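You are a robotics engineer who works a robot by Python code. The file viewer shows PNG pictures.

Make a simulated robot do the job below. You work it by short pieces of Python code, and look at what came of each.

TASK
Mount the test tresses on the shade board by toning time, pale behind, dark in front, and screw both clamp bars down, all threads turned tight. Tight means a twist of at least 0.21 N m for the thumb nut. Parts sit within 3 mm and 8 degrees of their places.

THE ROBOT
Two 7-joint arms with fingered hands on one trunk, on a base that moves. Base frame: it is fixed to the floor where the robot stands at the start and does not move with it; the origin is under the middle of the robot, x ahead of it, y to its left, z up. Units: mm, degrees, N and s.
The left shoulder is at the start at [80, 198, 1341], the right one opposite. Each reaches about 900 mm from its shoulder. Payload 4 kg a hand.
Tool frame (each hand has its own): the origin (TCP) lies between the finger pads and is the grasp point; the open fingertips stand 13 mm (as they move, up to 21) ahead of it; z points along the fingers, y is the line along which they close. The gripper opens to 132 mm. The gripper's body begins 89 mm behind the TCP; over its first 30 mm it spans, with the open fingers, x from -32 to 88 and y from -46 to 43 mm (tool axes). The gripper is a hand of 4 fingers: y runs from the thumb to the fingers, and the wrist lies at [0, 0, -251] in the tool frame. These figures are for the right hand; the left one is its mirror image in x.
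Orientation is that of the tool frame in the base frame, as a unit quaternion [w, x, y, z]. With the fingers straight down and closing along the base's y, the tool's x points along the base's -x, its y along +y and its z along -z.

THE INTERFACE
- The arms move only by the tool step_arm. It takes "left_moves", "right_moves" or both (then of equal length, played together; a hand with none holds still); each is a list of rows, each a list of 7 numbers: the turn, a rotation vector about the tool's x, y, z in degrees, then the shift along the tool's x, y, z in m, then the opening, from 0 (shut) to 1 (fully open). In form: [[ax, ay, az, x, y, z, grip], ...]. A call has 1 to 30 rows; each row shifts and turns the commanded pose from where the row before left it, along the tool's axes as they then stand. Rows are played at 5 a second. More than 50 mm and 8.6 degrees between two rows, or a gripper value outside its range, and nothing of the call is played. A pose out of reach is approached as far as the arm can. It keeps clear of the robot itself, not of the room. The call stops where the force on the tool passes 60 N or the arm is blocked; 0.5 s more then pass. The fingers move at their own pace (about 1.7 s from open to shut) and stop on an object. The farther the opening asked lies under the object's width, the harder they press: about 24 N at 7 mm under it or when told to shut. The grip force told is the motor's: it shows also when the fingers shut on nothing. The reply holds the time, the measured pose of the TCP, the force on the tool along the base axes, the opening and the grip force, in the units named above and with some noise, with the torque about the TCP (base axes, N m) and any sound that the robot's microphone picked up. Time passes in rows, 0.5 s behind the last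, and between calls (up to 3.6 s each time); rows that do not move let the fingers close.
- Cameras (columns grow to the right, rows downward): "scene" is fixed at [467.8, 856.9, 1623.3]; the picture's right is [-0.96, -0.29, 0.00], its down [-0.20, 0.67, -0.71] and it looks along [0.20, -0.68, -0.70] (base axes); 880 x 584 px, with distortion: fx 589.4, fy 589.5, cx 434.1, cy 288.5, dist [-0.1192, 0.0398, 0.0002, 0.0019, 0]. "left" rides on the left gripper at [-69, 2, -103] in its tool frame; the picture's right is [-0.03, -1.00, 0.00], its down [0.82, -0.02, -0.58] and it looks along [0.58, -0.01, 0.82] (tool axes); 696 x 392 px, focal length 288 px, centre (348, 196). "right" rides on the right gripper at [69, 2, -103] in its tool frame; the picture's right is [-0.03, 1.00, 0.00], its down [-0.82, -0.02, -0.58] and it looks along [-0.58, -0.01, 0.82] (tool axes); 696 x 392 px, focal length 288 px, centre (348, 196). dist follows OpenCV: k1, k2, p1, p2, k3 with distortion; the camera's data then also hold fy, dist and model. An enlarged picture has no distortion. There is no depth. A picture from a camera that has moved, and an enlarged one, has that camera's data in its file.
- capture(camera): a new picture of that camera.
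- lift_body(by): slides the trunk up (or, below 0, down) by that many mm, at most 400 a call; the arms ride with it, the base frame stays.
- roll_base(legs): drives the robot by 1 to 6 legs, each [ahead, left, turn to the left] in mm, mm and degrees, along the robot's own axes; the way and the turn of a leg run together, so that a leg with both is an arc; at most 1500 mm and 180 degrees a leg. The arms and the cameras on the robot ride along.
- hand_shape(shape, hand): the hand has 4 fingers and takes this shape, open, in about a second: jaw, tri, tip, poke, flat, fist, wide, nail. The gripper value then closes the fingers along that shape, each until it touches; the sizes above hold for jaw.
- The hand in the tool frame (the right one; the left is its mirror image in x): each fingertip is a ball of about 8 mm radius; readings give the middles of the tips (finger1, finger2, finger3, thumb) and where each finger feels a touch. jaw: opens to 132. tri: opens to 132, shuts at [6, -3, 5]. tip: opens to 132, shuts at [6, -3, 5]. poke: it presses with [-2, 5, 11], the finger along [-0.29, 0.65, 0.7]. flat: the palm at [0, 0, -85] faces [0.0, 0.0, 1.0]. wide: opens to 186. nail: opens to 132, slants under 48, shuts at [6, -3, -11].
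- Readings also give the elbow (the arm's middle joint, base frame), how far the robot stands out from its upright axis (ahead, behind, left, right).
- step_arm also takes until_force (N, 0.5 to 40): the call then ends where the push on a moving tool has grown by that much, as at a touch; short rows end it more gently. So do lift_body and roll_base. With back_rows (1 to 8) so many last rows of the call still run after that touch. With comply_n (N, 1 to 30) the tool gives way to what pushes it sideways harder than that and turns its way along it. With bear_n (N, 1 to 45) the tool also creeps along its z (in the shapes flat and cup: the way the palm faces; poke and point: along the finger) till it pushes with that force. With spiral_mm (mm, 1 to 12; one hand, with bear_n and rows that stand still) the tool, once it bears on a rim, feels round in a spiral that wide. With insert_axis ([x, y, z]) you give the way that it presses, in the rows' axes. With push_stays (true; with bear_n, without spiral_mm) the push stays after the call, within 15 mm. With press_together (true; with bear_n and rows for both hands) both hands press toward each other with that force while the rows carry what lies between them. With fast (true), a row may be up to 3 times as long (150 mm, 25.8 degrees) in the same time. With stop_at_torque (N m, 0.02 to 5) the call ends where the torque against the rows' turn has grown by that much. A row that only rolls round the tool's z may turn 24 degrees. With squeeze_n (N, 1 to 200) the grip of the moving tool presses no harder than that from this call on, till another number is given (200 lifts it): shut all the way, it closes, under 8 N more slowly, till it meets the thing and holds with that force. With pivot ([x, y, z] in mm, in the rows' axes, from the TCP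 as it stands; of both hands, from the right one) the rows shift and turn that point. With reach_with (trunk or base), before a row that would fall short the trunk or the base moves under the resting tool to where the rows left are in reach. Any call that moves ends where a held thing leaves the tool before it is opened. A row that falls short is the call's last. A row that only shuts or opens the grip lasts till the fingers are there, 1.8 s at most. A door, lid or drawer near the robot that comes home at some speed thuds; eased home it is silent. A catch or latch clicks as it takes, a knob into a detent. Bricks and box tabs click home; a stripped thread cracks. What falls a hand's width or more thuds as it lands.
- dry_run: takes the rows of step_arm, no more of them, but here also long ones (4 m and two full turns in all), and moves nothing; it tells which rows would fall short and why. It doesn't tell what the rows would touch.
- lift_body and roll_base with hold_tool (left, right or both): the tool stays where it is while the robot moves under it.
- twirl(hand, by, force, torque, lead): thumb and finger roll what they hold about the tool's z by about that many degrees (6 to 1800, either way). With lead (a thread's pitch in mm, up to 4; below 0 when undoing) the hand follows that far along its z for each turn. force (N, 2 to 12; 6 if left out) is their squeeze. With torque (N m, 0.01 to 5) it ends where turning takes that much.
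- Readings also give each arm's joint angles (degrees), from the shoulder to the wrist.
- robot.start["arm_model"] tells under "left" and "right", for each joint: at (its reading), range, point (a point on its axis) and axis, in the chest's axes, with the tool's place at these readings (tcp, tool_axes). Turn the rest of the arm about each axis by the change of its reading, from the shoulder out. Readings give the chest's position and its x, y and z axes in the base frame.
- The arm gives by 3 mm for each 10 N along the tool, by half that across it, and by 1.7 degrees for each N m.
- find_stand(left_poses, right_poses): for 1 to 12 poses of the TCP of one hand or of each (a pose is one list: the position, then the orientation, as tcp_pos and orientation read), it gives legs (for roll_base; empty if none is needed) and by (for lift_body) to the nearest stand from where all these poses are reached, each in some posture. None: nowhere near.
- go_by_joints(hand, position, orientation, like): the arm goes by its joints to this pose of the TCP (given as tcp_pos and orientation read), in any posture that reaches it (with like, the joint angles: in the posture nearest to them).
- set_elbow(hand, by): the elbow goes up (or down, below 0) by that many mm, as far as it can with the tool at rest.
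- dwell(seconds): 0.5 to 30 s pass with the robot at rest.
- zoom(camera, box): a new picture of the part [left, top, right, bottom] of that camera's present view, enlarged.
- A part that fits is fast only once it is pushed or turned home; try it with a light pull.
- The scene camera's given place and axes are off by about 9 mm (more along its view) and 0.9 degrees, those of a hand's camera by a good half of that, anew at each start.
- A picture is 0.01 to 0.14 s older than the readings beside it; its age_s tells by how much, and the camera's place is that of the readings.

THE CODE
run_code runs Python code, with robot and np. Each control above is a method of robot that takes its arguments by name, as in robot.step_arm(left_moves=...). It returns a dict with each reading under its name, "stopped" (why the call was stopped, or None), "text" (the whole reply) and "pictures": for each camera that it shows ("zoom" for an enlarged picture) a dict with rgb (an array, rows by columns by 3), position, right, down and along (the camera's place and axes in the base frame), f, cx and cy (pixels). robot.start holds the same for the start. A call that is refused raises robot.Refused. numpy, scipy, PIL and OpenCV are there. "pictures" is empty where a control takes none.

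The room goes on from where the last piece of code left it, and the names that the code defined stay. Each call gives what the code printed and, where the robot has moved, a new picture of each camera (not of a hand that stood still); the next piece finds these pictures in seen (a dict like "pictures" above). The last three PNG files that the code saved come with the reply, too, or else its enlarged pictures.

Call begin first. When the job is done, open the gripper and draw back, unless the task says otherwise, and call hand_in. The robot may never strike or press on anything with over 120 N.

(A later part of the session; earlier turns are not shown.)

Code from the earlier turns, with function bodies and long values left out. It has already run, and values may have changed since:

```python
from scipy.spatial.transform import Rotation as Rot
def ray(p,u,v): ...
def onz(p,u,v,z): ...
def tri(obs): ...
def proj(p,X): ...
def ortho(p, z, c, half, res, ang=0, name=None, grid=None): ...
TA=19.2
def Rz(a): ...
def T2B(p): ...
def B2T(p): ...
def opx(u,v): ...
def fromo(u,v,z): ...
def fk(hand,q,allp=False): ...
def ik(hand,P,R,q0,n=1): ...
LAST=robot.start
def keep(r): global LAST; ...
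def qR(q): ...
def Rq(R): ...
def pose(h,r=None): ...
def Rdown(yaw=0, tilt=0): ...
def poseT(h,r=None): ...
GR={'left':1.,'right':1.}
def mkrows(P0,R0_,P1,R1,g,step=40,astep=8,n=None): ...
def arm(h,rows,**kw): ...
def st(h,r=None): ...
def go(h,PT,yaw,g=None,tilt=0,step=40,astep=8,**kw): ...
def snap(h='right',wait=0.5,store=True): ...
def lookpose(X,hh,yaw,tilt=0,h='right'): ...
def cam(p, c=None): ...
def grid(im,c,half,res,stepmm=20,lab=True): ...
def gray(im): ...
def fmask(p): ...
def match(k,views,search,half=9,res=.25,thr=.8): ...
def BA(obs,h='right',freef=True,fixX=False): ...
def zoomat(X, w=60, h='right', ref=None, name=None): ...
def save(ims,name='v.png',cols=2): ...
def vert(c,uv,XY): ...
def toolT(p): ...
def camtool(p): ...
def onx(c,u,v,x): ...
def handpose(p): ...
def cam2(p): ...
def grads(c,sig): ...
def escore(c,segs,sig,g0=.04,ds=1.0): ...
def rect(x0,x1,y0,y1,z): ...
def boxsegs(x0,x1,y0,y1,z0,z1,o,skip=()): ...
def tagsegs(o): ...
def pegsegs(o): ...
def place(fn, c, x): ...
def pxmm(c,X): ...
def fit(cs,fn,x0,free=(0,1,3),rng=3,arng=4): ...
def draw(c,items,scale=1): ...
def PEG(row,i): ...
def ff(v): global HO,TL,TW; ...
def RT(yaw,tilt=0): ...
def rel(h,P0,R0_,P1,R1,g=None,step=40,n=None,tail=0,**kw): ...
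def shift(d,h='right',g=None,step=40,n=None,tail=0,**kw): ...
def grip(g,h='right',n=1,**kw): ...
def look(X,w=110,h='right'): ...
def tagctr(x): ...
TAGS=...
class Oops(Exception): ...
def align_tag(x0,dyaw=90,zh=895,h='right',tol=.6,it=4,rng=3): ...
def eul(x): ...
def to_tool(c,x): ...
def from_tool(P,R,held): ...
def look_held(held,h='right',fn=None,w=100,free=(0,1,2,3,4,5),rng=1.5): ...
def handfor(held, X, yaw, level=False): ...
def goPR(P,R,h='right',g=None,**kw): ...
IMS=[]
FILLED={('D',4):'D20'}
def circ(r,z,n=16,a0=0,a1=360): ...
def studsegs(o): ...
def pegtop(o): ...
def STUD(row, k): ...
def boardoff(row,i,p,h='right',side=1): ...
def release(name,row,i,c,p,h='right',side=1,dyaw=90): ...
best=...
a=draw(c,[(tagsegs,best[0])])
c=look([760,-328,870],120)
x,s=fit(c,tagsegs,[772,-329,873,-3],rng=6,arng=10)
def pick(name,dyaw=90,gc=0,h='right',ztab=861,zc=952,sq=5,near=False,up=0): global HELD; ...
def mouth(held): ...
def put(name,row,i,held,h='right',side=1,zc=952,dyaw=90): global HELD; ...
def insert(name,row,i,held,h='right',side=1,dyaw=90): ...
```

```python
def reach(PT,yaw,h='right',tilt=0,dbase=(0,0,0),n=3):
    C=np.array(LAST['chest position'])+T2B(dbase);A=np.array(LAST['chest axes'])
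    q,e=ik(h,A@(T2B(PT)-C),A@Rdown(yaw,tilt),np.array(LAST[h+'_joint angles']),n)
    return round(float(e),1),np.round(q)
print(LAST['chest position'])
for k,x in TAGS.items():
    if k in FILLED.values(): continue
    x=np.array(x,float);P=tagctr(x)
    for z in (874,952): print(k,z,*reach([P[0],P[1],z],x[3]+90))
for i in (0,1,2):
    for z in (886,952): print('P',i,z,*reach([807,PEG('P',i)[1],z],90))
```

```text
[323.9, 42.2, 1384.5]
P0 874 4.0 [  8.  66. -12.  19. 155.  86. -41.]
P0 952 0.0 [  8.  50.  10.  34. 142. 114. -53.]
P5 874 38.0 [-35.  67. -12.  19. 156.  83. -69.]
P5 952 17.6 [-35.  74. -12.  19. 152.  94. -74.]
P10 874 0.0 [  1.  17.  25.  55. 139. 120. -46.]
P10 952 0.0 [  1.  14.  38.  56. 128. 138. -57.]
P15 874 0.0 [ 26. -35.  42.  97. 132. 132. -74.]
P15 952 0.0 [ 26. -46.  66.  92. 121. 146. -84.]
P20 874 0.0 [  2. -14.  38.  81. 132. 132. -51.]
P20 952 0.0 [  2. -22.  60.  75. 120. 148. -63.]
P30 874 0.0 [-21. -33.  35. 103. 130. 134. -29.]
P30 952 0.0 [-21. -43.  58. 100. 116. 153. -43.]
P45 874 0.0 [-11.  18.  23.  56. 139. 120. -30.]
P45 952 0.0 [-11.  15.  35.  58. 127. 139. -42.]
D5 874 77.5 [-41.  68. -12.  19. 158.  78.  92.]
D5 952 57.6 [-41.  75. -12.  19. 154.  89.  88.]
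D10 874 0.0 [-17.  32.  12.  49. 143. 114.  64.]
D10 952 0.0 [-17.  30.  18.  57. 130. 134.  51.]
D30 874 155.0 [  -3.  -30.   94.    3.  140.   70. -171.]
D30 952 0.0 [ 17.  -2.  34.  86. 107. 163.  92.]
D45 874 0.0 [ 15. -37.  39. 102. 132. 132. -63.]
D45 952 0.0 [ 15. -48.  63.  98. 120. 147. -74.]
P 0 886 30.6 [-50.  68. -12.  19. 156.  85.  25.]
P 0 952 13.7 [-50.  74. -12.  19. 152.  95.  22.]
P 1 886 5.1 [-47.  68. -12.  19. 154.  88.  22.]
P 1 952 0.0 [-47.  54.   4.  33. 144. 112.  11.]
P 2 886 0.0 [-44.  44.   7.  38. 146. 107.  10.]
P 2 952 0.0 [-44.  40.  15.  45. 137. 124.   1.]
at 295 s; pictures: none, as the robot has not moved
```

```python
import inspect
def pick(name,dyaw=90,gc=0,h='right',ztab=861,zc=952,sq=5,near=False,up=0,yawvia=None):
    x=np.array(TAGS[name],float);P=tagctr(x);R=RT(x[3]+dyaw)
    P0=B2T(pose(h)[0])
    if not near:
        if P0[2]<zc-8: shift([0,0,zc-P0[2]],h,step=20)
        goPR([P[0],P[1],zc],R,h,g=.37,step=35)
    goPR([P[0],P[1],x[2]+40],R,h,step=20)
    x,c=align_tag(x,dyaw,zh=x[2]+20,h=h,rng=3.75,it=3);TAGS[name]=x
    e=tagctr(x)-c['P']
    if np.abs(e[:2]).max()>2.5: raise Oops('not aligned')
    shift([e[0]*.7,e[1]*.7,-(c['P'][2]-(ztab+13+7))],h,step=6)
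    r=shift([0,0,-10],h,step=1,until_force=2.5);zt=B2T(pose(h)[0])[2];print('  touch z',round(zt,1),r.get(h+'_touch'))
    if zt>ztab+13+3: raise Oops('stopped high')
    if up: shift([0,0,up],h)
    r=grip(gc,h,n=2,squeeze_n=sq);print('  gap',r[h+'_finger_gap'],r[h+'_gripper_force'],r[h+'_fingertips'],r[h+'_wrist_force'])
    r=shift([0,0,24],h,step=4)
    if r['stopped']: raise Oops('lost')
    held=(c['R'].T@(x[:3]-tagctr(x))+[0,0,1.5],c['R'].T@Rz(x[3]))
    p=snap(h,store=False);c=cam2(zoomat(cam2(p)['P']+[0,0,-8],100,h,ref=p))
    x0=from_tool(c['P'],c['R'],held)
    x1,s=fit(c,tagsegs,x0,rng=3.75,arng=12);x2,s2=max([fit(c,tagsegs,x1+[0,0,dz,0,0,ro],free=(0,1,2,3,4,5),rng=0) for dz,ro in((0,0),(-1,-7),(-1,7))],key=lambda a:a[1])
    held=to_tool(c,x2);print('  held',held[0],'dyaw',round((x2[3]-x[3]+180)%360-180,1),'tilt',x2[4:],round(s2,2),'gap',LAST[h+'_finger_gap'],LAST[h+'_gripper_force'])
    IMS.append(draw(c,[(tagsegs,x2)]))
    global HELD;HELD=held
    if s2<.47 or np.abs(x2[4:]).max()>6: save(IMS[-1:]);raise Oops('poor held fit')
    return held
held=pick('D45');put('D45','D',6,held);save(IMS[-4:])
```

```text
STOPPED: stopped in row 2 (right hand): the arm was blocked (arm near the robot's body); the commanded pose is now the measured one
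  tag [ 646.06 -327.96  873.      3.45] 0.71 err [ -4.37 -37.94 -59.1 ] [0.19 0.28 3.32]
STOPPED: stopped in row 2 (right hand): the arm was blocked (arm near the robot's body); the commanded pose is now the measured one
  tag [ 646.81 -328.23  873.      3.28] 0.7 err [ -4.45 -35.38 -56.2 ] [0.19 0.32 2.71]
STOPPED: stopped in row 2 (right hand): the arm was blocked (arm near the robot's body); the commanded pose is now the measured one
  tag [ 645.98 -328.24  873.      3.38] 0.68 err [ -3.83 -33.9  -52.55] [0.21 0.25 2.76]
Traceback (most recent call last):
  File "code40", line 29, in <module>
    held=pick('D45');put('D45','D',6,held);save(IMS[-4:])
  File "code40", line 12, in pick
    if np.abs(e[:2]).max()>2.5: raise Oops('not aligned')
                                ^^^^^^^^^^^^^^^^^^^^^^^^^
Oops: not aligned
at 303 s; pictures: scene, right, 452_zoom.png, 456_zoom.png, 460_zoom.png
```

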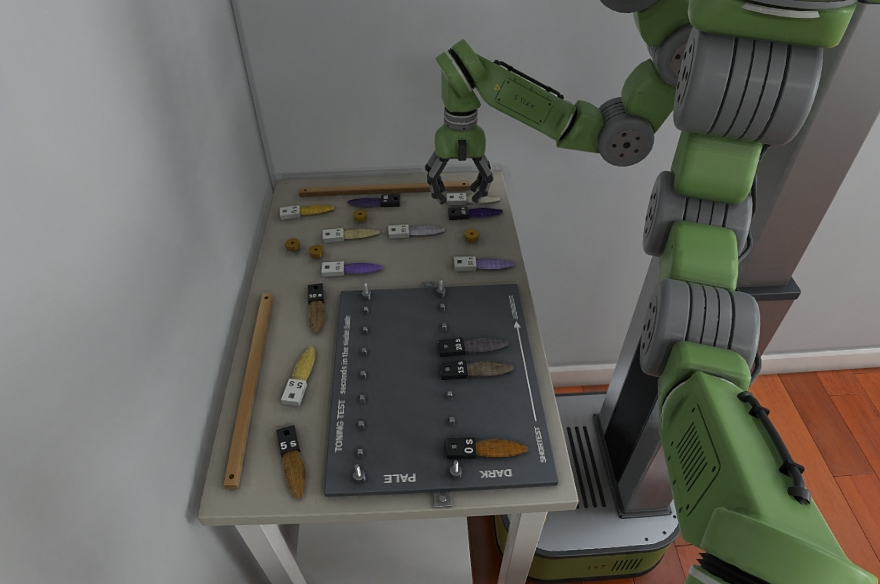

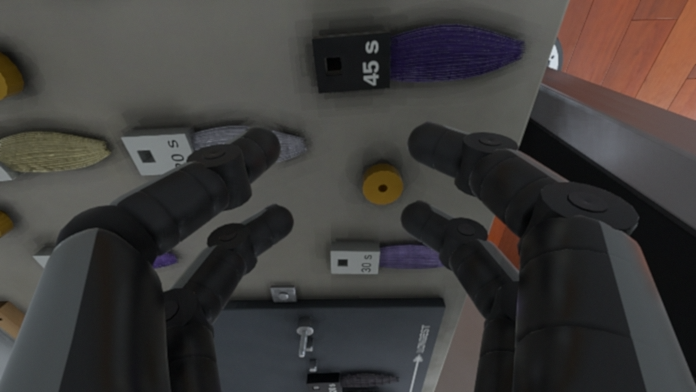

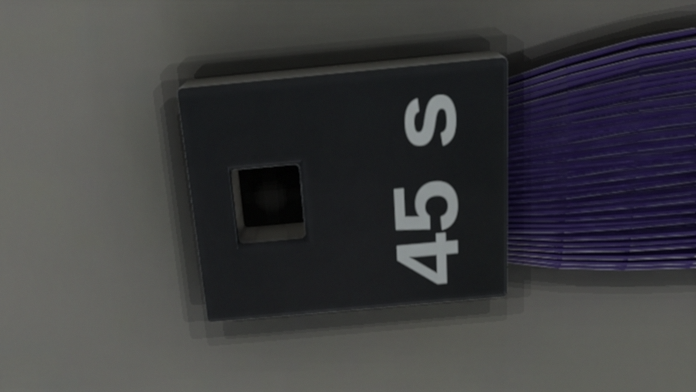

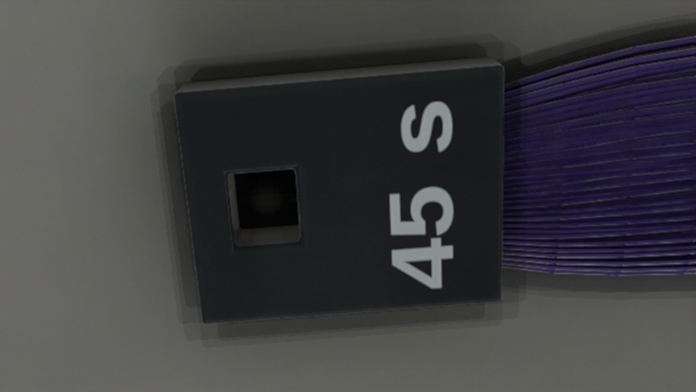

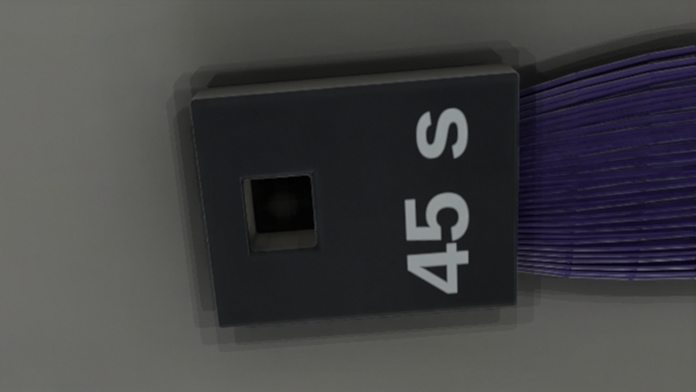

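```python
def arm(h,rows,**kw):
    r=keep(robot.step_arm(**{h+'_moves':rows},**kw));GR[h]=rows[-1][6]
    s=r['stopped']
    if s and 'as much as was asked' not in s and not kw.get('stop_at_torque'):
        print('STOPPED:',s);raise Oops(s)
    for k in r:
        if 'sound' in k or 'heard' in k: print('  ',k,r[k])
    return r
def baseT(): b=LAST['robot x, y, heading'];return np.r_[B2T([b[0],b[1],0])[:2],b[2]-TA]
def base_to(X,Y):
    b=baseT();d=Rz(-b[2])@[X-b[0],Y-b[1],0]
    r=keep(robot.roll_base(legs=[[float(d[0]),float(d[1]),float(-b[2])]]));r=keep(robot.dwell(seconds=1.5));print('base',baseT(),r['stopped'])
r=go('right',[760,-290,965],90);st('right')
base_to(215,-67);st('right');print(LAST['chest position'])
held=pick('D45');put('D45','D',6,held);save(IMS[-4:])
```

```text
right T [ 759.96 -288.9   964.8 ] ypr [90.18  0.13  0.19] F [ 0.34 -0.86 -0.3 ] gap 48.3 gf 0.1 q [3.6, -22.0, 59.6, 76.0, 118.1, 150.5, -65.9]
base [210.75 -64.07   0.1 ] None
right T [ 652.6  -288.25  964.3 ] ypr [90.18 -0.03  0.16] F [-0.25  0.19 -0.2 ] gap 48.3 gf 0.0 q [3.6, -21.9, 59.4, 76.1, 118.2, 150.3, -65.8]
[221.8, 5.6, 1393.9]
  tag [ 645.57 -328.34  873.      3.3 ] 0.62 err [ -1.25  -2.06 -19.55] [0.45 0.39 0.16]
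  tag [ 646.2  -329.21  873.      3.37] 0.6 err [ 1.04  0.19 -1.45] [ 0.05 -0.19  0.23]
  tag [ 646.29 -328.28  873.      3.47] 0.61 err [ 0.24 -0.55 -0.4 ] [ 0.03 -0.23 -0.21]
  touch z 873.6 [None, None, [-18.4, -31.0, 14.7], None]
  gap 31.4 4.9 [[17.1, 23.2, 5.3], [-18.3, 25.3, 4.9], [-18.2, -24.5, 5.2], [19.2, -18.9, 4.1]] [0.2, 1.1, 0.6]
  held [ -0.87 -11.06   1.5 ] dyaw 0.9 tilt [-0.85 -4.74] 0.64 gap 31.4 3.7
  hover [687.4  -49.21 938.39  -0.15   0.07  -1.77] 0.62 [ -0.24 -11.25   1.6 ] peg [-0.12  0.43] 0.63
  low: err [-0.68 -0.3 ] off [ 0.04 -0.39] 0.72 z 899.7
  down [685.1  -51.61 885.48   0.74   0.64  -2.63] 0.58 tcp z 886.7 [-0.8  -0.46 -0.1 ]
  placed D45 [685.51 -50.64 885.     1.51] 0.61 [ 0.33 -0.04]
at 337 s; pictures: scene, right, left, v.png
```

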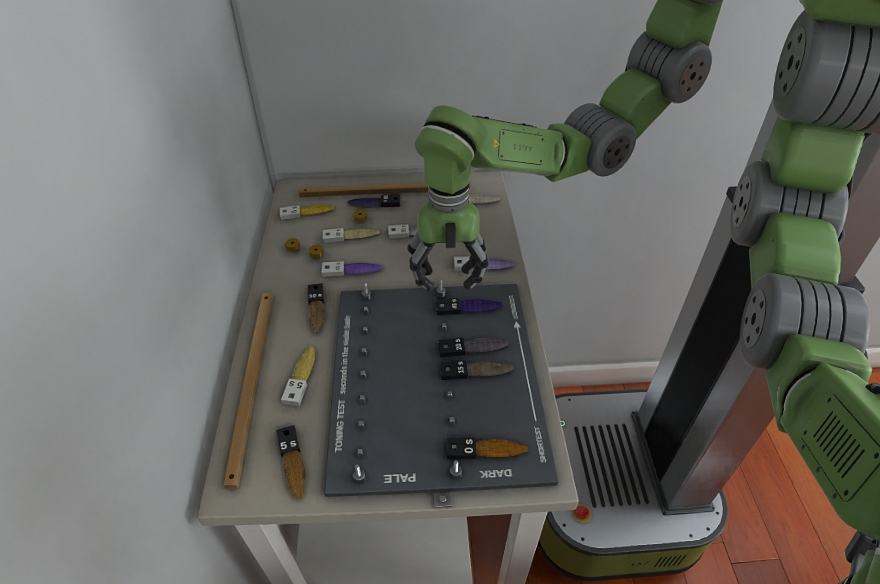

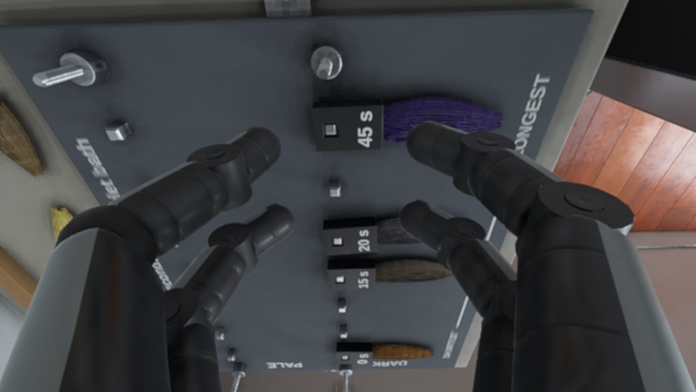

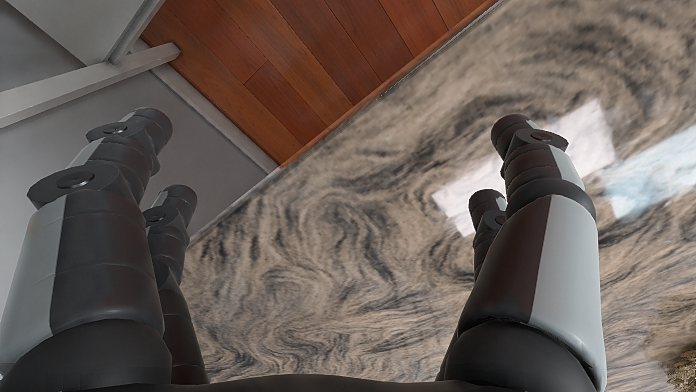

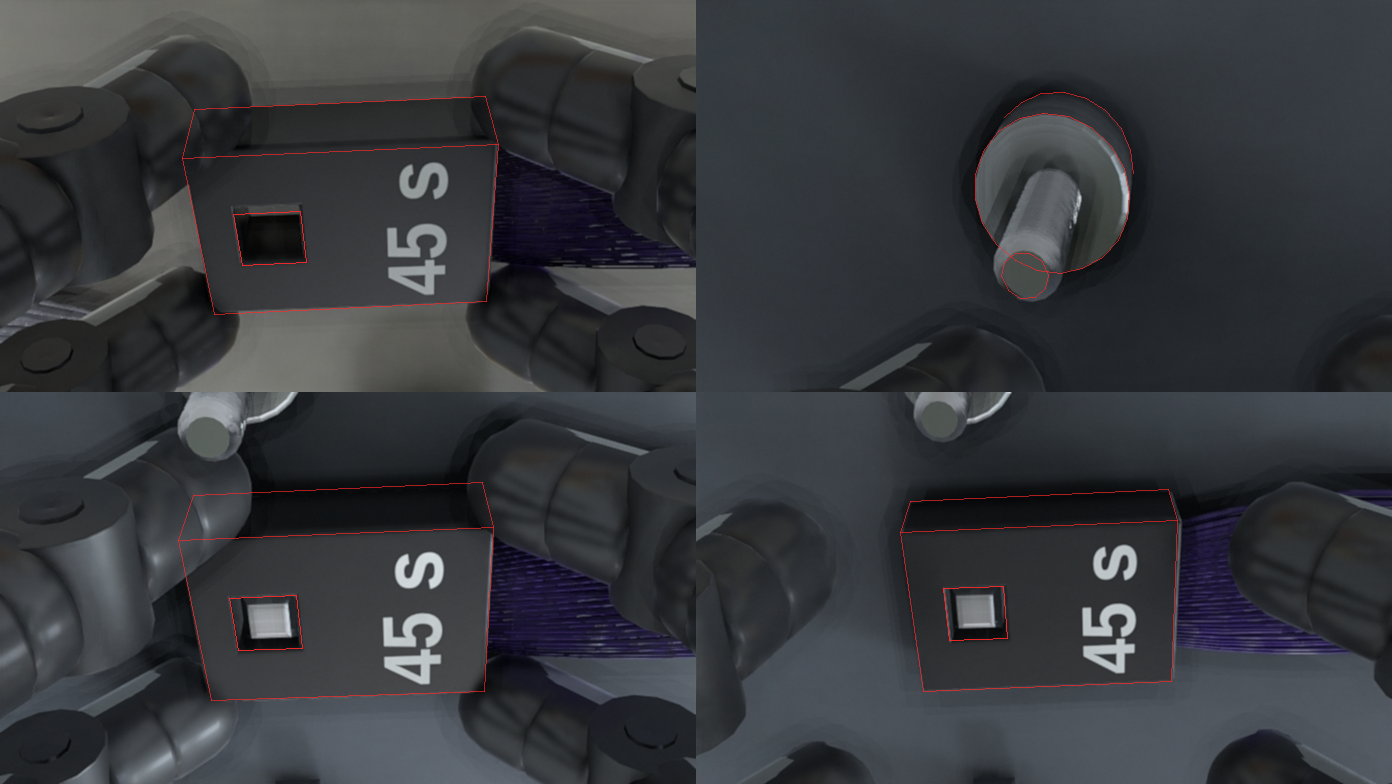

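```python
def measure(row,i,h='right',z=912):
    pg=PEG(row,i);P0=B2T(pose(h)[0])
    if np.linalg.norm(P0[:2]-pg[:2])>40:
        if P0[2]<935: shift([0,0,940-P0[2]],h,step=15)
        goPR([pg[0]-10.3,pg[1],940],RT(90),h,g=.36,step=35)
    goPR([pg[0]-10.3,pg[1],z],RT(90),h,step=15)
    c=look(pg+[-10,0,6],100,h);x,s=fit(c,tagsegs,[*pg[:2],885,0],rng=1.5,arng=6)
    print('  ',row,i,x,round(s,2),x[:2]-pg[:2]);return x,s,c
def straighten(row,i,h='right',over=2.2):
    x,s,c=measure(row,i,h)
    if s<.45: raise Oops('fit')
    P=tagctr(x);P[2]=897;R=RT(90+x[3]);rel(h,c['P'],c['R'],P,R,step=6)
    shift([0,0,-8.5],h,step=1.5,until_force=2.5)
    t=-np.sign(x[3])*over;y=x.copy();y[3]=t;P2=tagctr(y);P2[2]=P[2]
    rel(h,P,R,P2,RT(90+t),n=4)
    y[3]=0;P3=tagctr(y);P3[2]=P[2]+1
    rel(h,P2,RT(90+t),P3,RT(90),n=2)
    shift([0,0,22],h,step=6)
    x,s,c=measure(row,i,h);IMS.append(draw(c,[(tagsegs,x)]))
straighten('D',4)
shift([0,0,45],step=15)
r=go('right',[740,-200,960],0,step=35);st('right')
r=go('right',[775,-370,952],-92,step=35);st('right');save(IMS[-1:])
```

```text
D 4 [684.02  41.23 885.     4.3 ] 0.6 [-0.97 -0.17]
   D 4 [684.47  40.52 885.    -0.59] 0.63 [-0.52 -0.88]
right T [ 739.16 -200.86  960.1 ] ypr [ 0.14 -0.02  0.11] F [ 0.19  0.25 -0.8 ] gap 47.2 gf 0.1 q [-8.2, 10.2, 28.0, 77.3, 113.8, 155.2, 31.7]
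right T [ 775.08 -369.55  952.9 ] ypr [-91.95   0.16   0.03] F [-0.64 -0.62 -0.2 ] gap 47.2 gf 0.0 q [12.1, 27.1, 6.7, 79.1, 119.4, 148.5, 109.4]
at 353 s; pictures: scene, right, v.png
```

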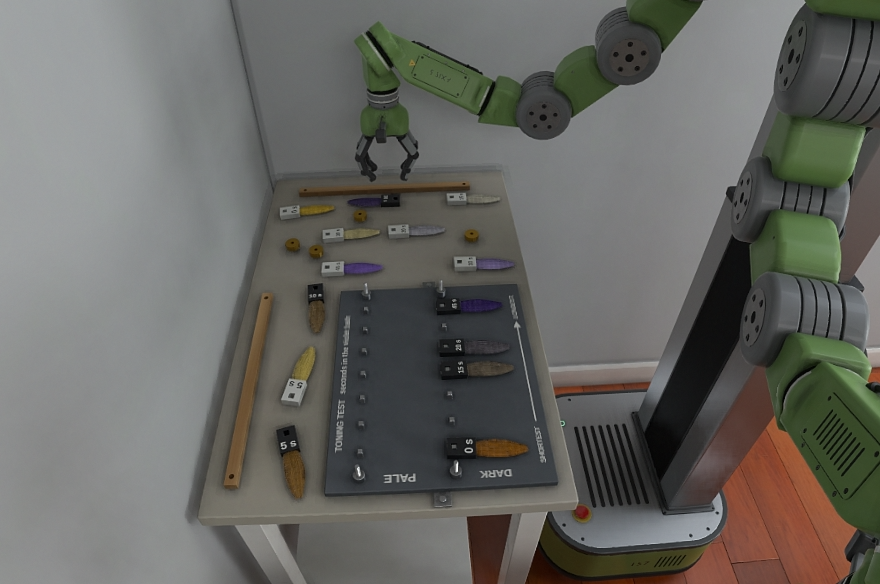

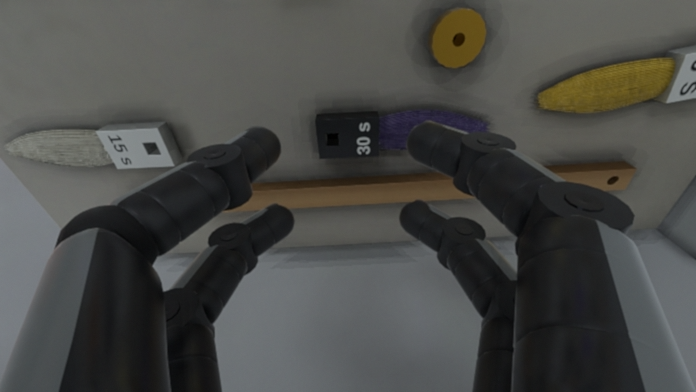

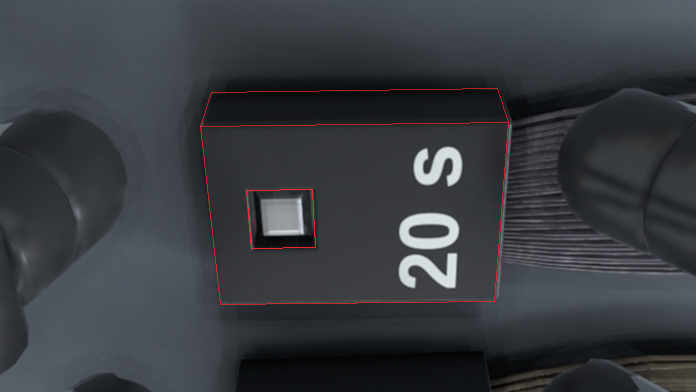

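```python
held=pick('D30')
r=shift([0,0,55],step=10)
P0,R0_=pose('right');r=goPR([730,-220,955],RT(0),n=15)
put('D30','D',5,held);save(IMS[-4:])
```

```text
tag [ 766.11 -381.    873.    178.88] 0.63 err [ -1.51  -0.95 -19.01] [ 0.16 -0.08  0.9 ]
  tag [ 767.03 -381.4   873.    179.02] 0.65 err [ 0.11  0.37 -0.24] [0.14 0.02 0.46]
  touch z 873.8 [[19.6, 33.9, 14.3], [-17.3, 32.9, 14.5], None, None]
  gap 30.9 5.1 [[18.3, 24.2, 4.9], [-17.9, 19.5, 2.6], [-18.2, -25.0, 5.5], [18.8, -18.3, 4.3]] [0.0, 0.2, 0.1]
  held [ -0.4  -10.72   1.66] dyaw 3.3 tilt [1.63 1.35] 0.61 gap 30.4 4.8
  hover [687.03  -4.72 938.21  -0.71   0.91  -1.24] 0.63 [ -0.82 -10.81   1.87] peg [0.58 0.09] 0.65
  low: err [-0.74 -0.02] off [-0.06 -0.07] 0.81 z 899.8
  low: err [0.62 0.09] off [0.52 0.84] 0.79 z 899.8
  down [683.98  -4.24 884.47   2.18   2.26  -1.72] 0.6 tcp z 886.1 [ 0.46 -1.43  0.1 ]
  placed D30 [685.38  -4.26 885.    -2.94] 0.64 [0.29 0.34]
at 387 s; pictures: scene, right, v.png
```

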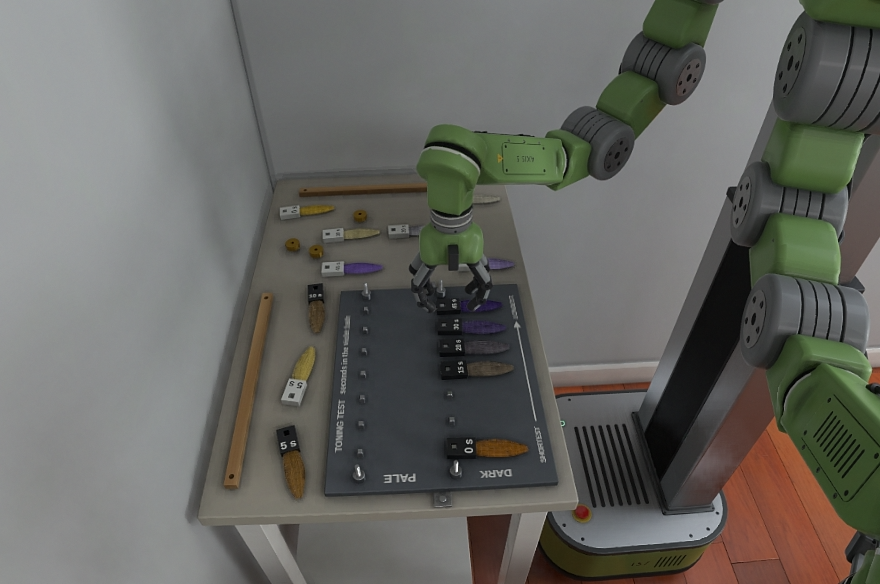

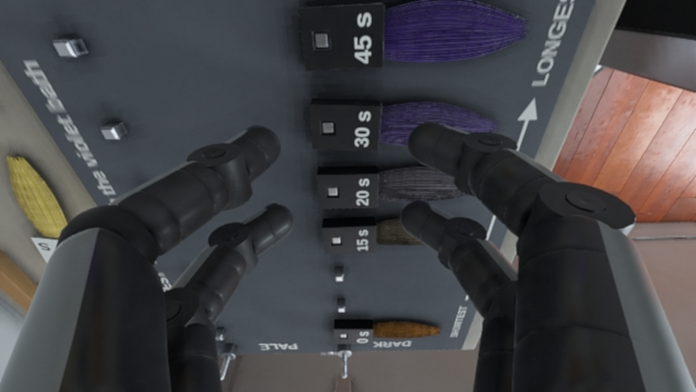

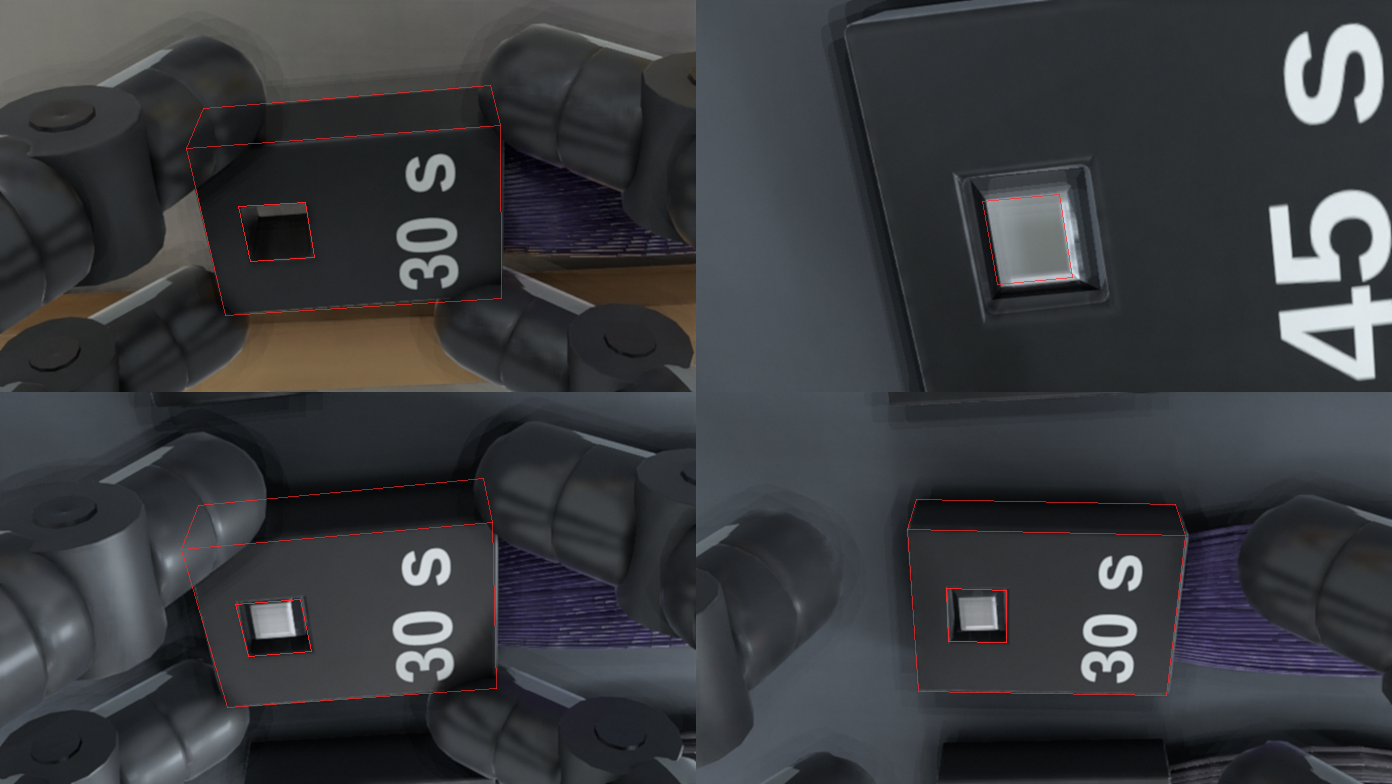

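```python
straighten('D',5,over=2.0);shift([0,0,45],step=15)
r=keep(robot.lift_body(by=0.1)) if False else None
base_to(225,-25)
print([reach([807,PEG('P',i)[1],886],90)[0] for i in range(7)],LAST['chest position'])
held=pick('P30');put('P30','P',5,held);save(IMS[-4:])
```

```text
D 5 [684.8   -4.49 885.    -2.91] 0.64 [-0.29  0.11]
   D 5 [684.97  -4.22 885.     0.25] 0.63 [-0.12  0.38]
base [223.88 -30.63  -0.2 ] None
[58.0, 35.8, 15.3, 0.0, 0.0, 0.0, 0.0] [222.8, 47.7, 1382.7]
  tag [ 645.95 -173.13  873.     -1.81] 0.76 err [ -2.53   0.49 -19.36] [ 0.13  0.47 -1.81]
  tag [ 645.33 -173.01  873.     -1.74] 0.74 err [ 0.36 -0.28 -1.24] [-0.19 -0.23  0.01]
  touch z 875.8 [None, None, [-16.0, -32.3, 14.9], None]
  gap 31.4 5.3 [[18.6, 22.3, 4.4], [-18.1, 25.3, 5.0], [-18.3, -26.2, 5.4], [19.4, -20.5, 3.9]] [0.9, 0.3, 0.5]
  held [ -0.52 -11.9    1.17] dyaw -1.1 tilt [-0.24 -1.69] 0.64 gap 30.4 5.4
  hover [818.7   -4.68 937.42  -0.91  -0.35  -1.8 ] 0.66 [ -0.09 -12.23   1.1 ] peg [-0.46  1.48] 0.65
  low: err [-0.33  0.6 ] off [0.09 1.38] 0.75 z 899.9
  down [819.47  -3.24 895.38   0.23  -0.19  -1.73] 0.7 tcp z 896.4 [ 0.27 -0.73  1.2 ]
Traceback (most recent call last):
  File "code44", line 6, in <module>
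    held=pick('P30');put('P30','P',5,held);save(IMS[-4:])
                     ~~~^^^^^^^^^^^^^^^^^^
  File "code38", line 20, in put
    insert(name,row,i,held,h,side,dyaw)
    ~~~~~~^^^^^^^^^^^^^^^^^^^^^^^^^^^^^
  File "code38", line 34, in insert
    if c['P'][2]>889.5 or x[2]>888 or s<.45: save(IMS[-2:]);raise Oops('not seated')
                                                            ^^^^^^^^^^^^^^^^^^^^^^^^
Oops: not seated
at 421 s; pictures: scene, right, left, v.png
```

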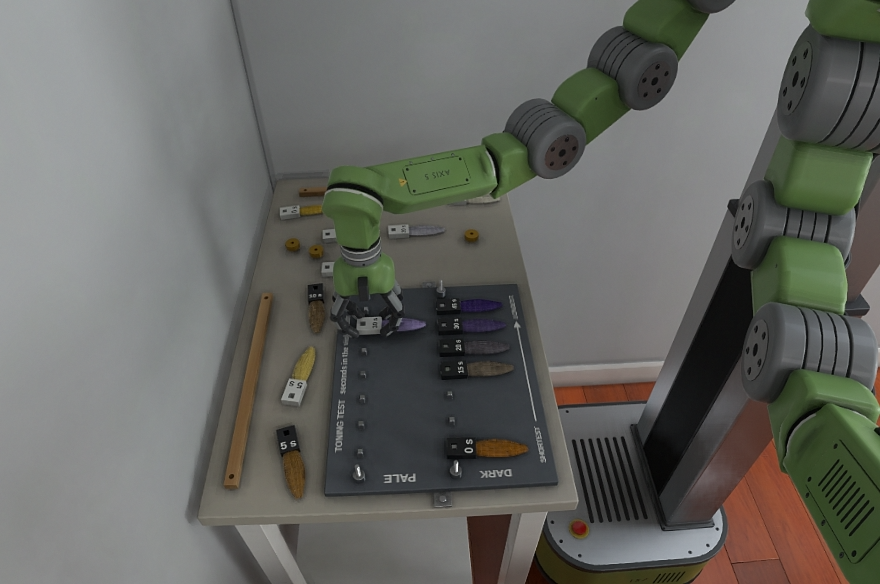

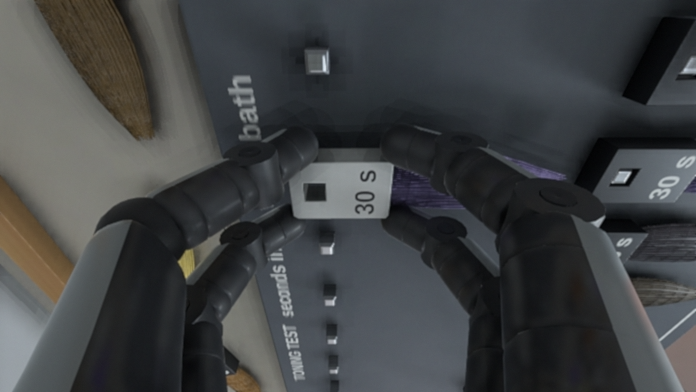

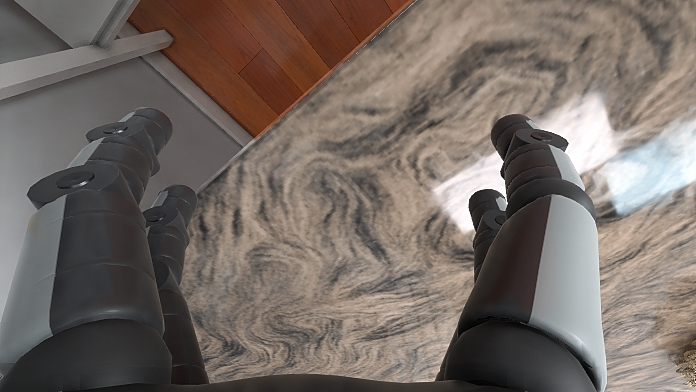

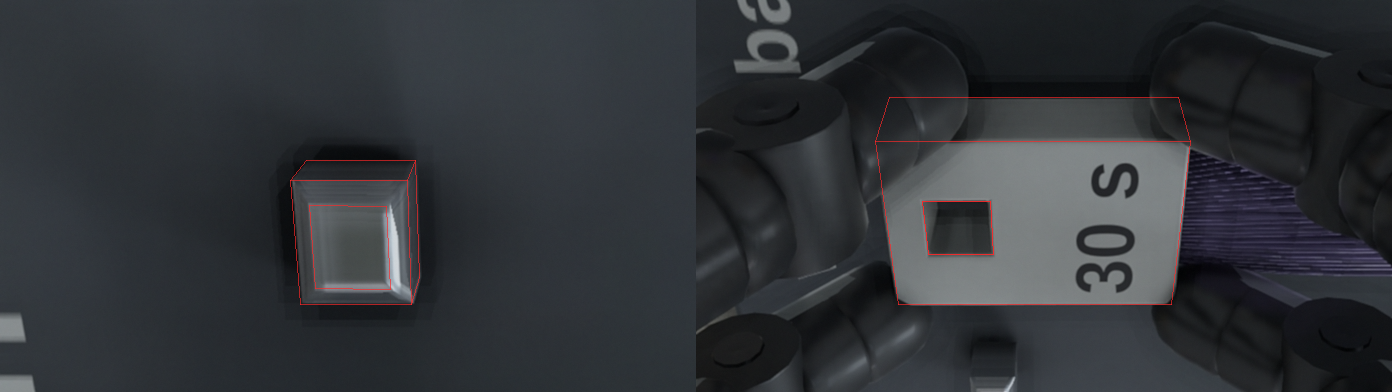

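```python
def insert(name,row,i,held,h='right',side=1,dyaw=90,retry=False):
    pg=PEG(row,i)
    for att in range(3):
        if att or retry: shift([0,0,2.5],h)
        for k in range(3):
            if k==0:
                x,s,c,p=look_held(held,h)
                if s>.5: h1=to_tool(c,x);held=((held[0]+h1[0])/2 if np.linalg.norm(held[0]-h1[0])<.8 else h1[0],h1[1])
            else: p=snap(h,store=False);c=cam2(p)
            x=from_tool(c['P'],c['R'],mouth(held))
            off,s,im=boardoff(row,i,p,h,side)
            if s<.45: off=np.zeros(3)
            e=(pg+off)[:2]-x[:2];print('  low: err',e,'off',off[:2],round(s,2),'z',round(x[2],1),held[0])
            if np.abs(e).max()<.6: break
            shift([e[0],e[1],0],h)
        r=shift([0,0,-(x[2]-885)-2],h,step=1,until_force=3.5)
        x,s,c,p=look_held(held,h);off,so,im=boardoff(row,i,p,h,side)
        print('  down',x,round(s,2),'tcp z',round(c['P'][2],1),B2T(LAST[h+'_wrist_force']),'hole-peg',x[:2]-(pg+off)[:2])
        IMS.append(draw(c,[(tagsegs,x)]))
        if s<.45 or np.abs(x[4:]).max()>8: break
        if c['P'][2]<=890 and x[2]<=888.5:
            release(name,row,i,c,p,h,side,dyaw);return
    save(IMS[-2:]);raise Oops('not seated')
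p=snap(store=False);print(boardoff('P',5,p)[:2],cam2(p)['P'])
insert('P30','P',5,HELD,retry=True);save(IMS[-2:])
```

```text
(array([0.34, 1.49, 0.  ]), np.float64(0.737029428315648)) [807.07  -3.75 896.36]
  low: err [-1.05  0.66] off [-0.54  0.89] 0.75 z 899.0 [ -0.14 -12.19   1.08]
  low: err [-0.24  0.4 ] off [0.37 1.43] 0.76 z 898.4 [ -0.14 -12.19   1.08]
  down [817.55  -3.23 885.6   -0.21   0.37  -1.78] 0.72 tcp z 886.7 [ 0.32 -0.    1.2 ] hole-peg [-0.01 -0.29]
  placed P30 [816.42  -4.38 885.     0.82] 0.76 [-0.67  0.22]
at 433 s; pictures: scene, right, v.png
```

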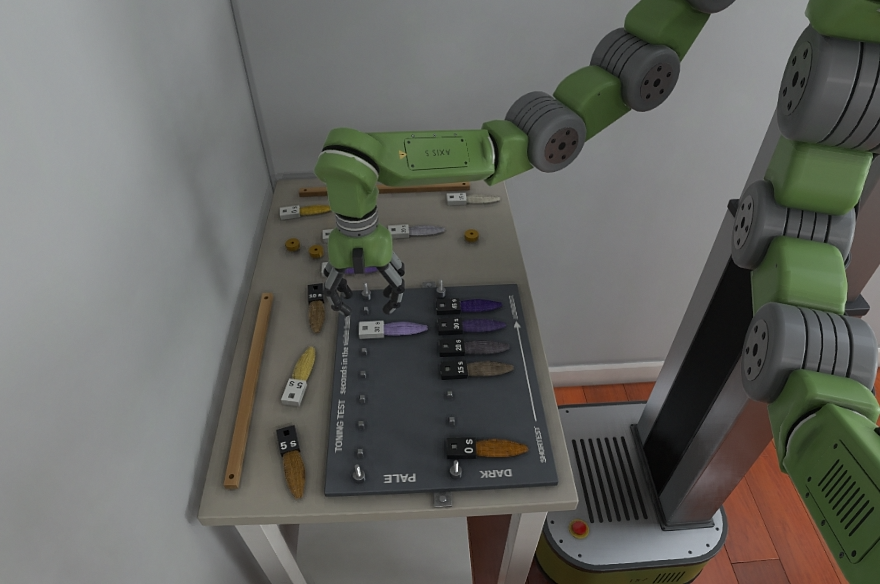

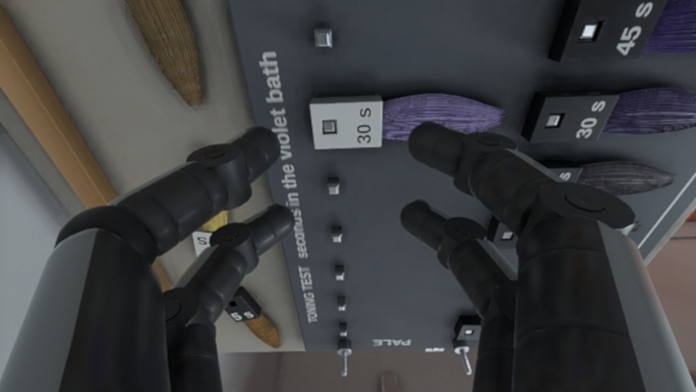

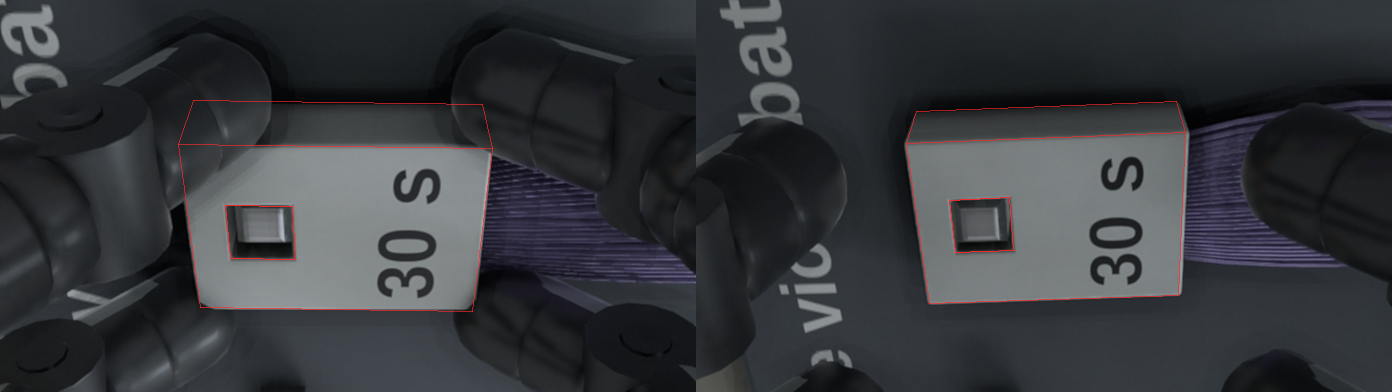

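```python
held=pick('P20');put('P20','P',4,held);save(IMS[-3:])
```

```text
tag [ 770.42 -276.29  873.      2.21] 0.76 err [ -1.8   -1.52 -19.9 ] [ 0.15 -0.07  1.33]
  tag [ 769.71 -276.14  873.      2.28] 0.74 err [-0.7  -0.01 -0.74] [ 0.11 -0.07 -0.21]
  tag [ 770.75 -276.13  873.      2.34] 0.73 err [ 0.35  0.26 -0.6 ] [ 0.02  0.02 -0.13]
  touch z 874.5 [None, [-17.6, 32.2, 15.3], [-18.4, -32.3, 14.5], None]
  gap 31.9 4.7 [[17.9, 24.0, 4.9], [-17.9, 19.7, 2.8], [-17.7, -23.8, 4.5], [18.3, -20.1, 3.7]] [0.3, -0.3, 0.0]
  held [  0.88 -11.07   1.59] dyaw 1.8 tilt [ 0.78 -1.45] 0.6 gap 31.4 5.2
  hover [818.82  43.47 939.67  -0.03   0.97  -2.08] 0.65 [  1.17 -11.55   1.62] peg [-0.46  0.81] 0.67
  low: err [2.41 0.07] off [0.52 1.2 ] 0.7 z 900.3 [  1.17 -11.4    1.56]
  low: err [-0.17  0.6 ] off [0.78 1.15] 0.7 z 900.2 [  1.17 -11.4    1.56]
  down [817.8   42.48 885.87  -0.25   0.83  -0.02] 0.71 tcp z 887.5 [-0.26 -0.76  1.  ] hole-peg [ 1.51 -0.08]
  placed P20 [816.22  42.14 885.    -1.16] 0.82 [-0.78  0.74]
at 466 s; pictures: scene, right, v.png
```

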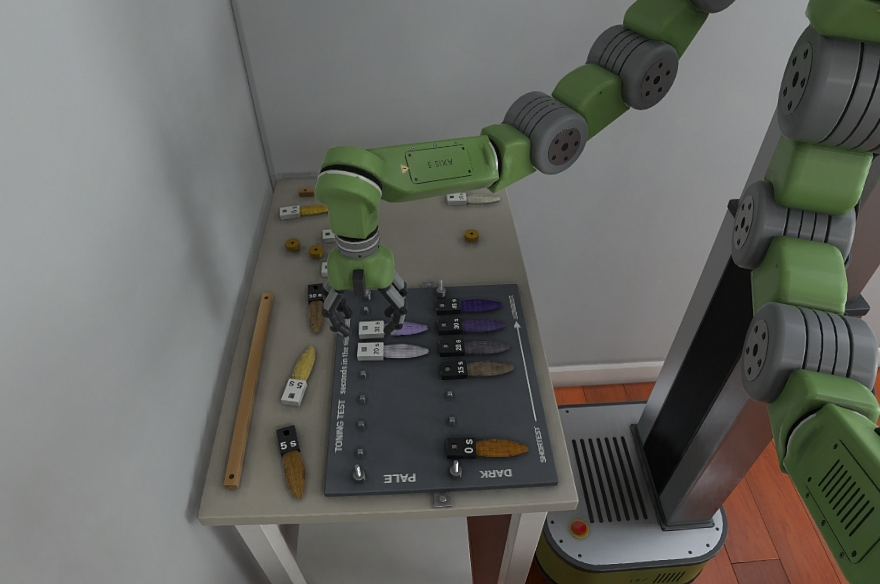

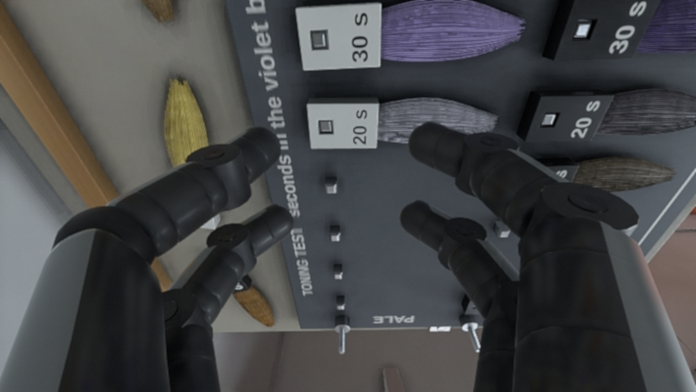

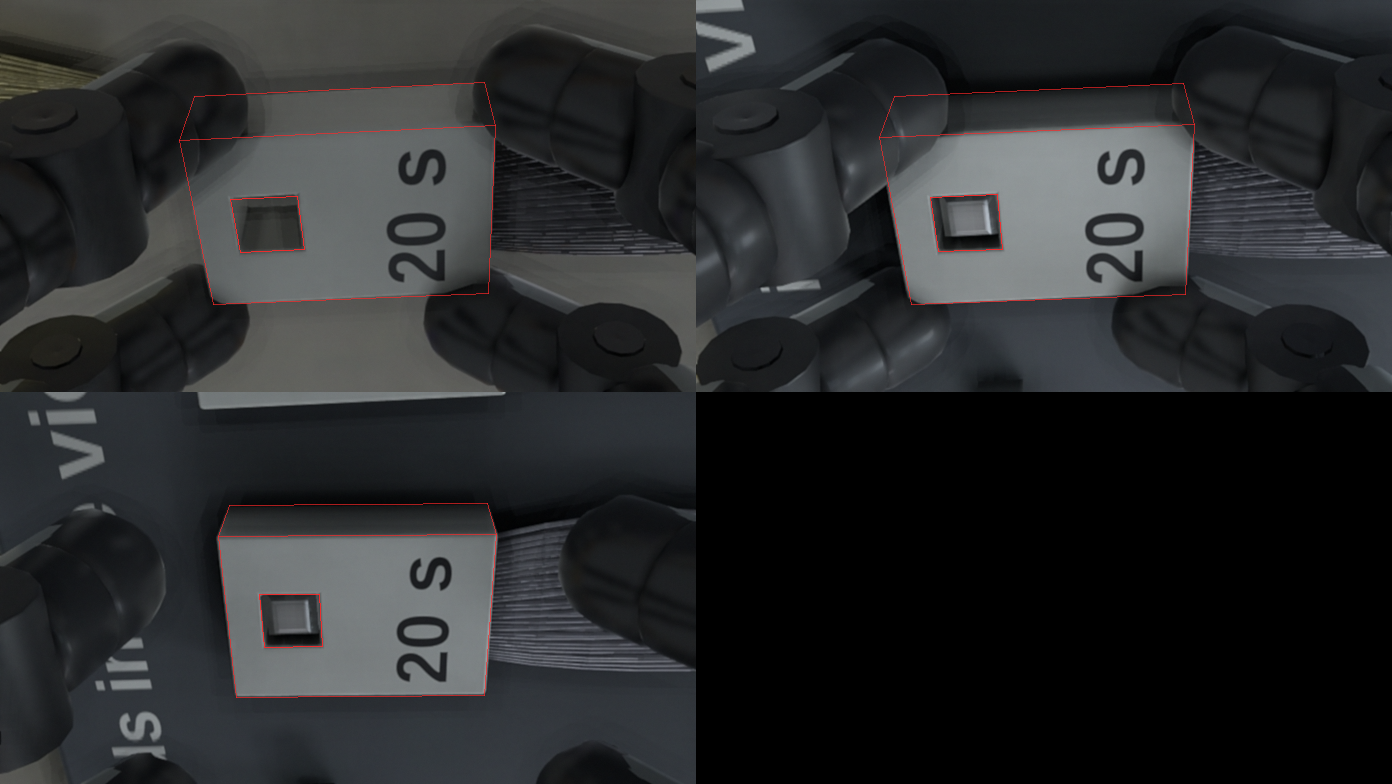

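```python
def pegtop(o): return rect(-2.65,2.65,-2.65,2.65,10.8)+rect(-4.6,4.6,-4.6,4.6,12)
r=go('right',[720,-150,995],90,step=35)
r=keep(robot.lift_body(by=-35));print(r['chest position'])
held=pick('P15');print(LAST['right_elbow'],LAST['chest position']);put('P15','P',3,held);save(IMS[-3:])
```

```text
[223.1, 45.4, 1363.4]
  tag [ 646.22 -381.07  873.     -0.93] 0.74 err [ -0.43  -1.34 -21.02] [ 0.13  0.12 -0.73]
  tag [ 646.23 -380.3   873.     -0.82] 0.71 err [-0.35  0.45 -1.34] [ 0.15  0.   -0.2 ]
  touch z 873.7 [None, [-18.4, 33.2, 15.4], None, None]
  gap 30.0 4.7 [[18.0, 23.2, 5.2], [-17.7, 20.0, 4.3], [-17.8, -24.7, 4.9], [18.8, -18.9, 4.0]] [-0.2, -0.2, 1.3]
  held [ -1.24 -10.72   1.58] dyaw 4.1 tilt [ 0.76 -0.54] 0.64 gap 29.5 5.8
[419.2, -121.4, 1096.3] [222.4, 45.8, 1368.7]
  hover [819.79  87.6  937.07   1.     0.88  -0.63] 0.66 [ -1.32 -10.78   1.59] peg [0.31 0.76] 0.66
  low: err [0.21 0.64] off [0.12 0.92] 0.65 z 900.1 [ -1.32 -10.77   1.59]
  low: err [ 0.02 -0.05] off [0.16 0.21] 0.65 z 900.0 [ -1.32 -10.77   1.59]
  down [815.73  89.36 896.6    1.25  -0.88  -2.86] 0.73 tcp z 897.2 [0.02 1.26 1.3 ] hole-peg [-0.31  1.3 ]
  low: err [ 0.85 -0.5 ] off [0.49 1.86] 0.66 z 897.0 [ -1.85 -10.05   1.35]
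  low: err [-0.47 -0.65] off [-0.27  0.34] 0.66 z 897.2 [ -1.85 -10.05   1.35]
  low: err [-0.1  -0.14] off [-0.64  0.7 ] 0.66 z 896.7 [ -1.85 -10.05   1.35]
  down [816.25  88.43 885.36   0.9    0.24  -1.07] 0.72 tcp z 886.7 [ 0.02 -1.17  0.9 ] hole-peg [-0.31 -0.31]
  placed P15 [816.37  87.34 885.    -1.62] 0.82 [-0.53 -0.06]
at 508 s; pictures: scene, right, left, v.png
```

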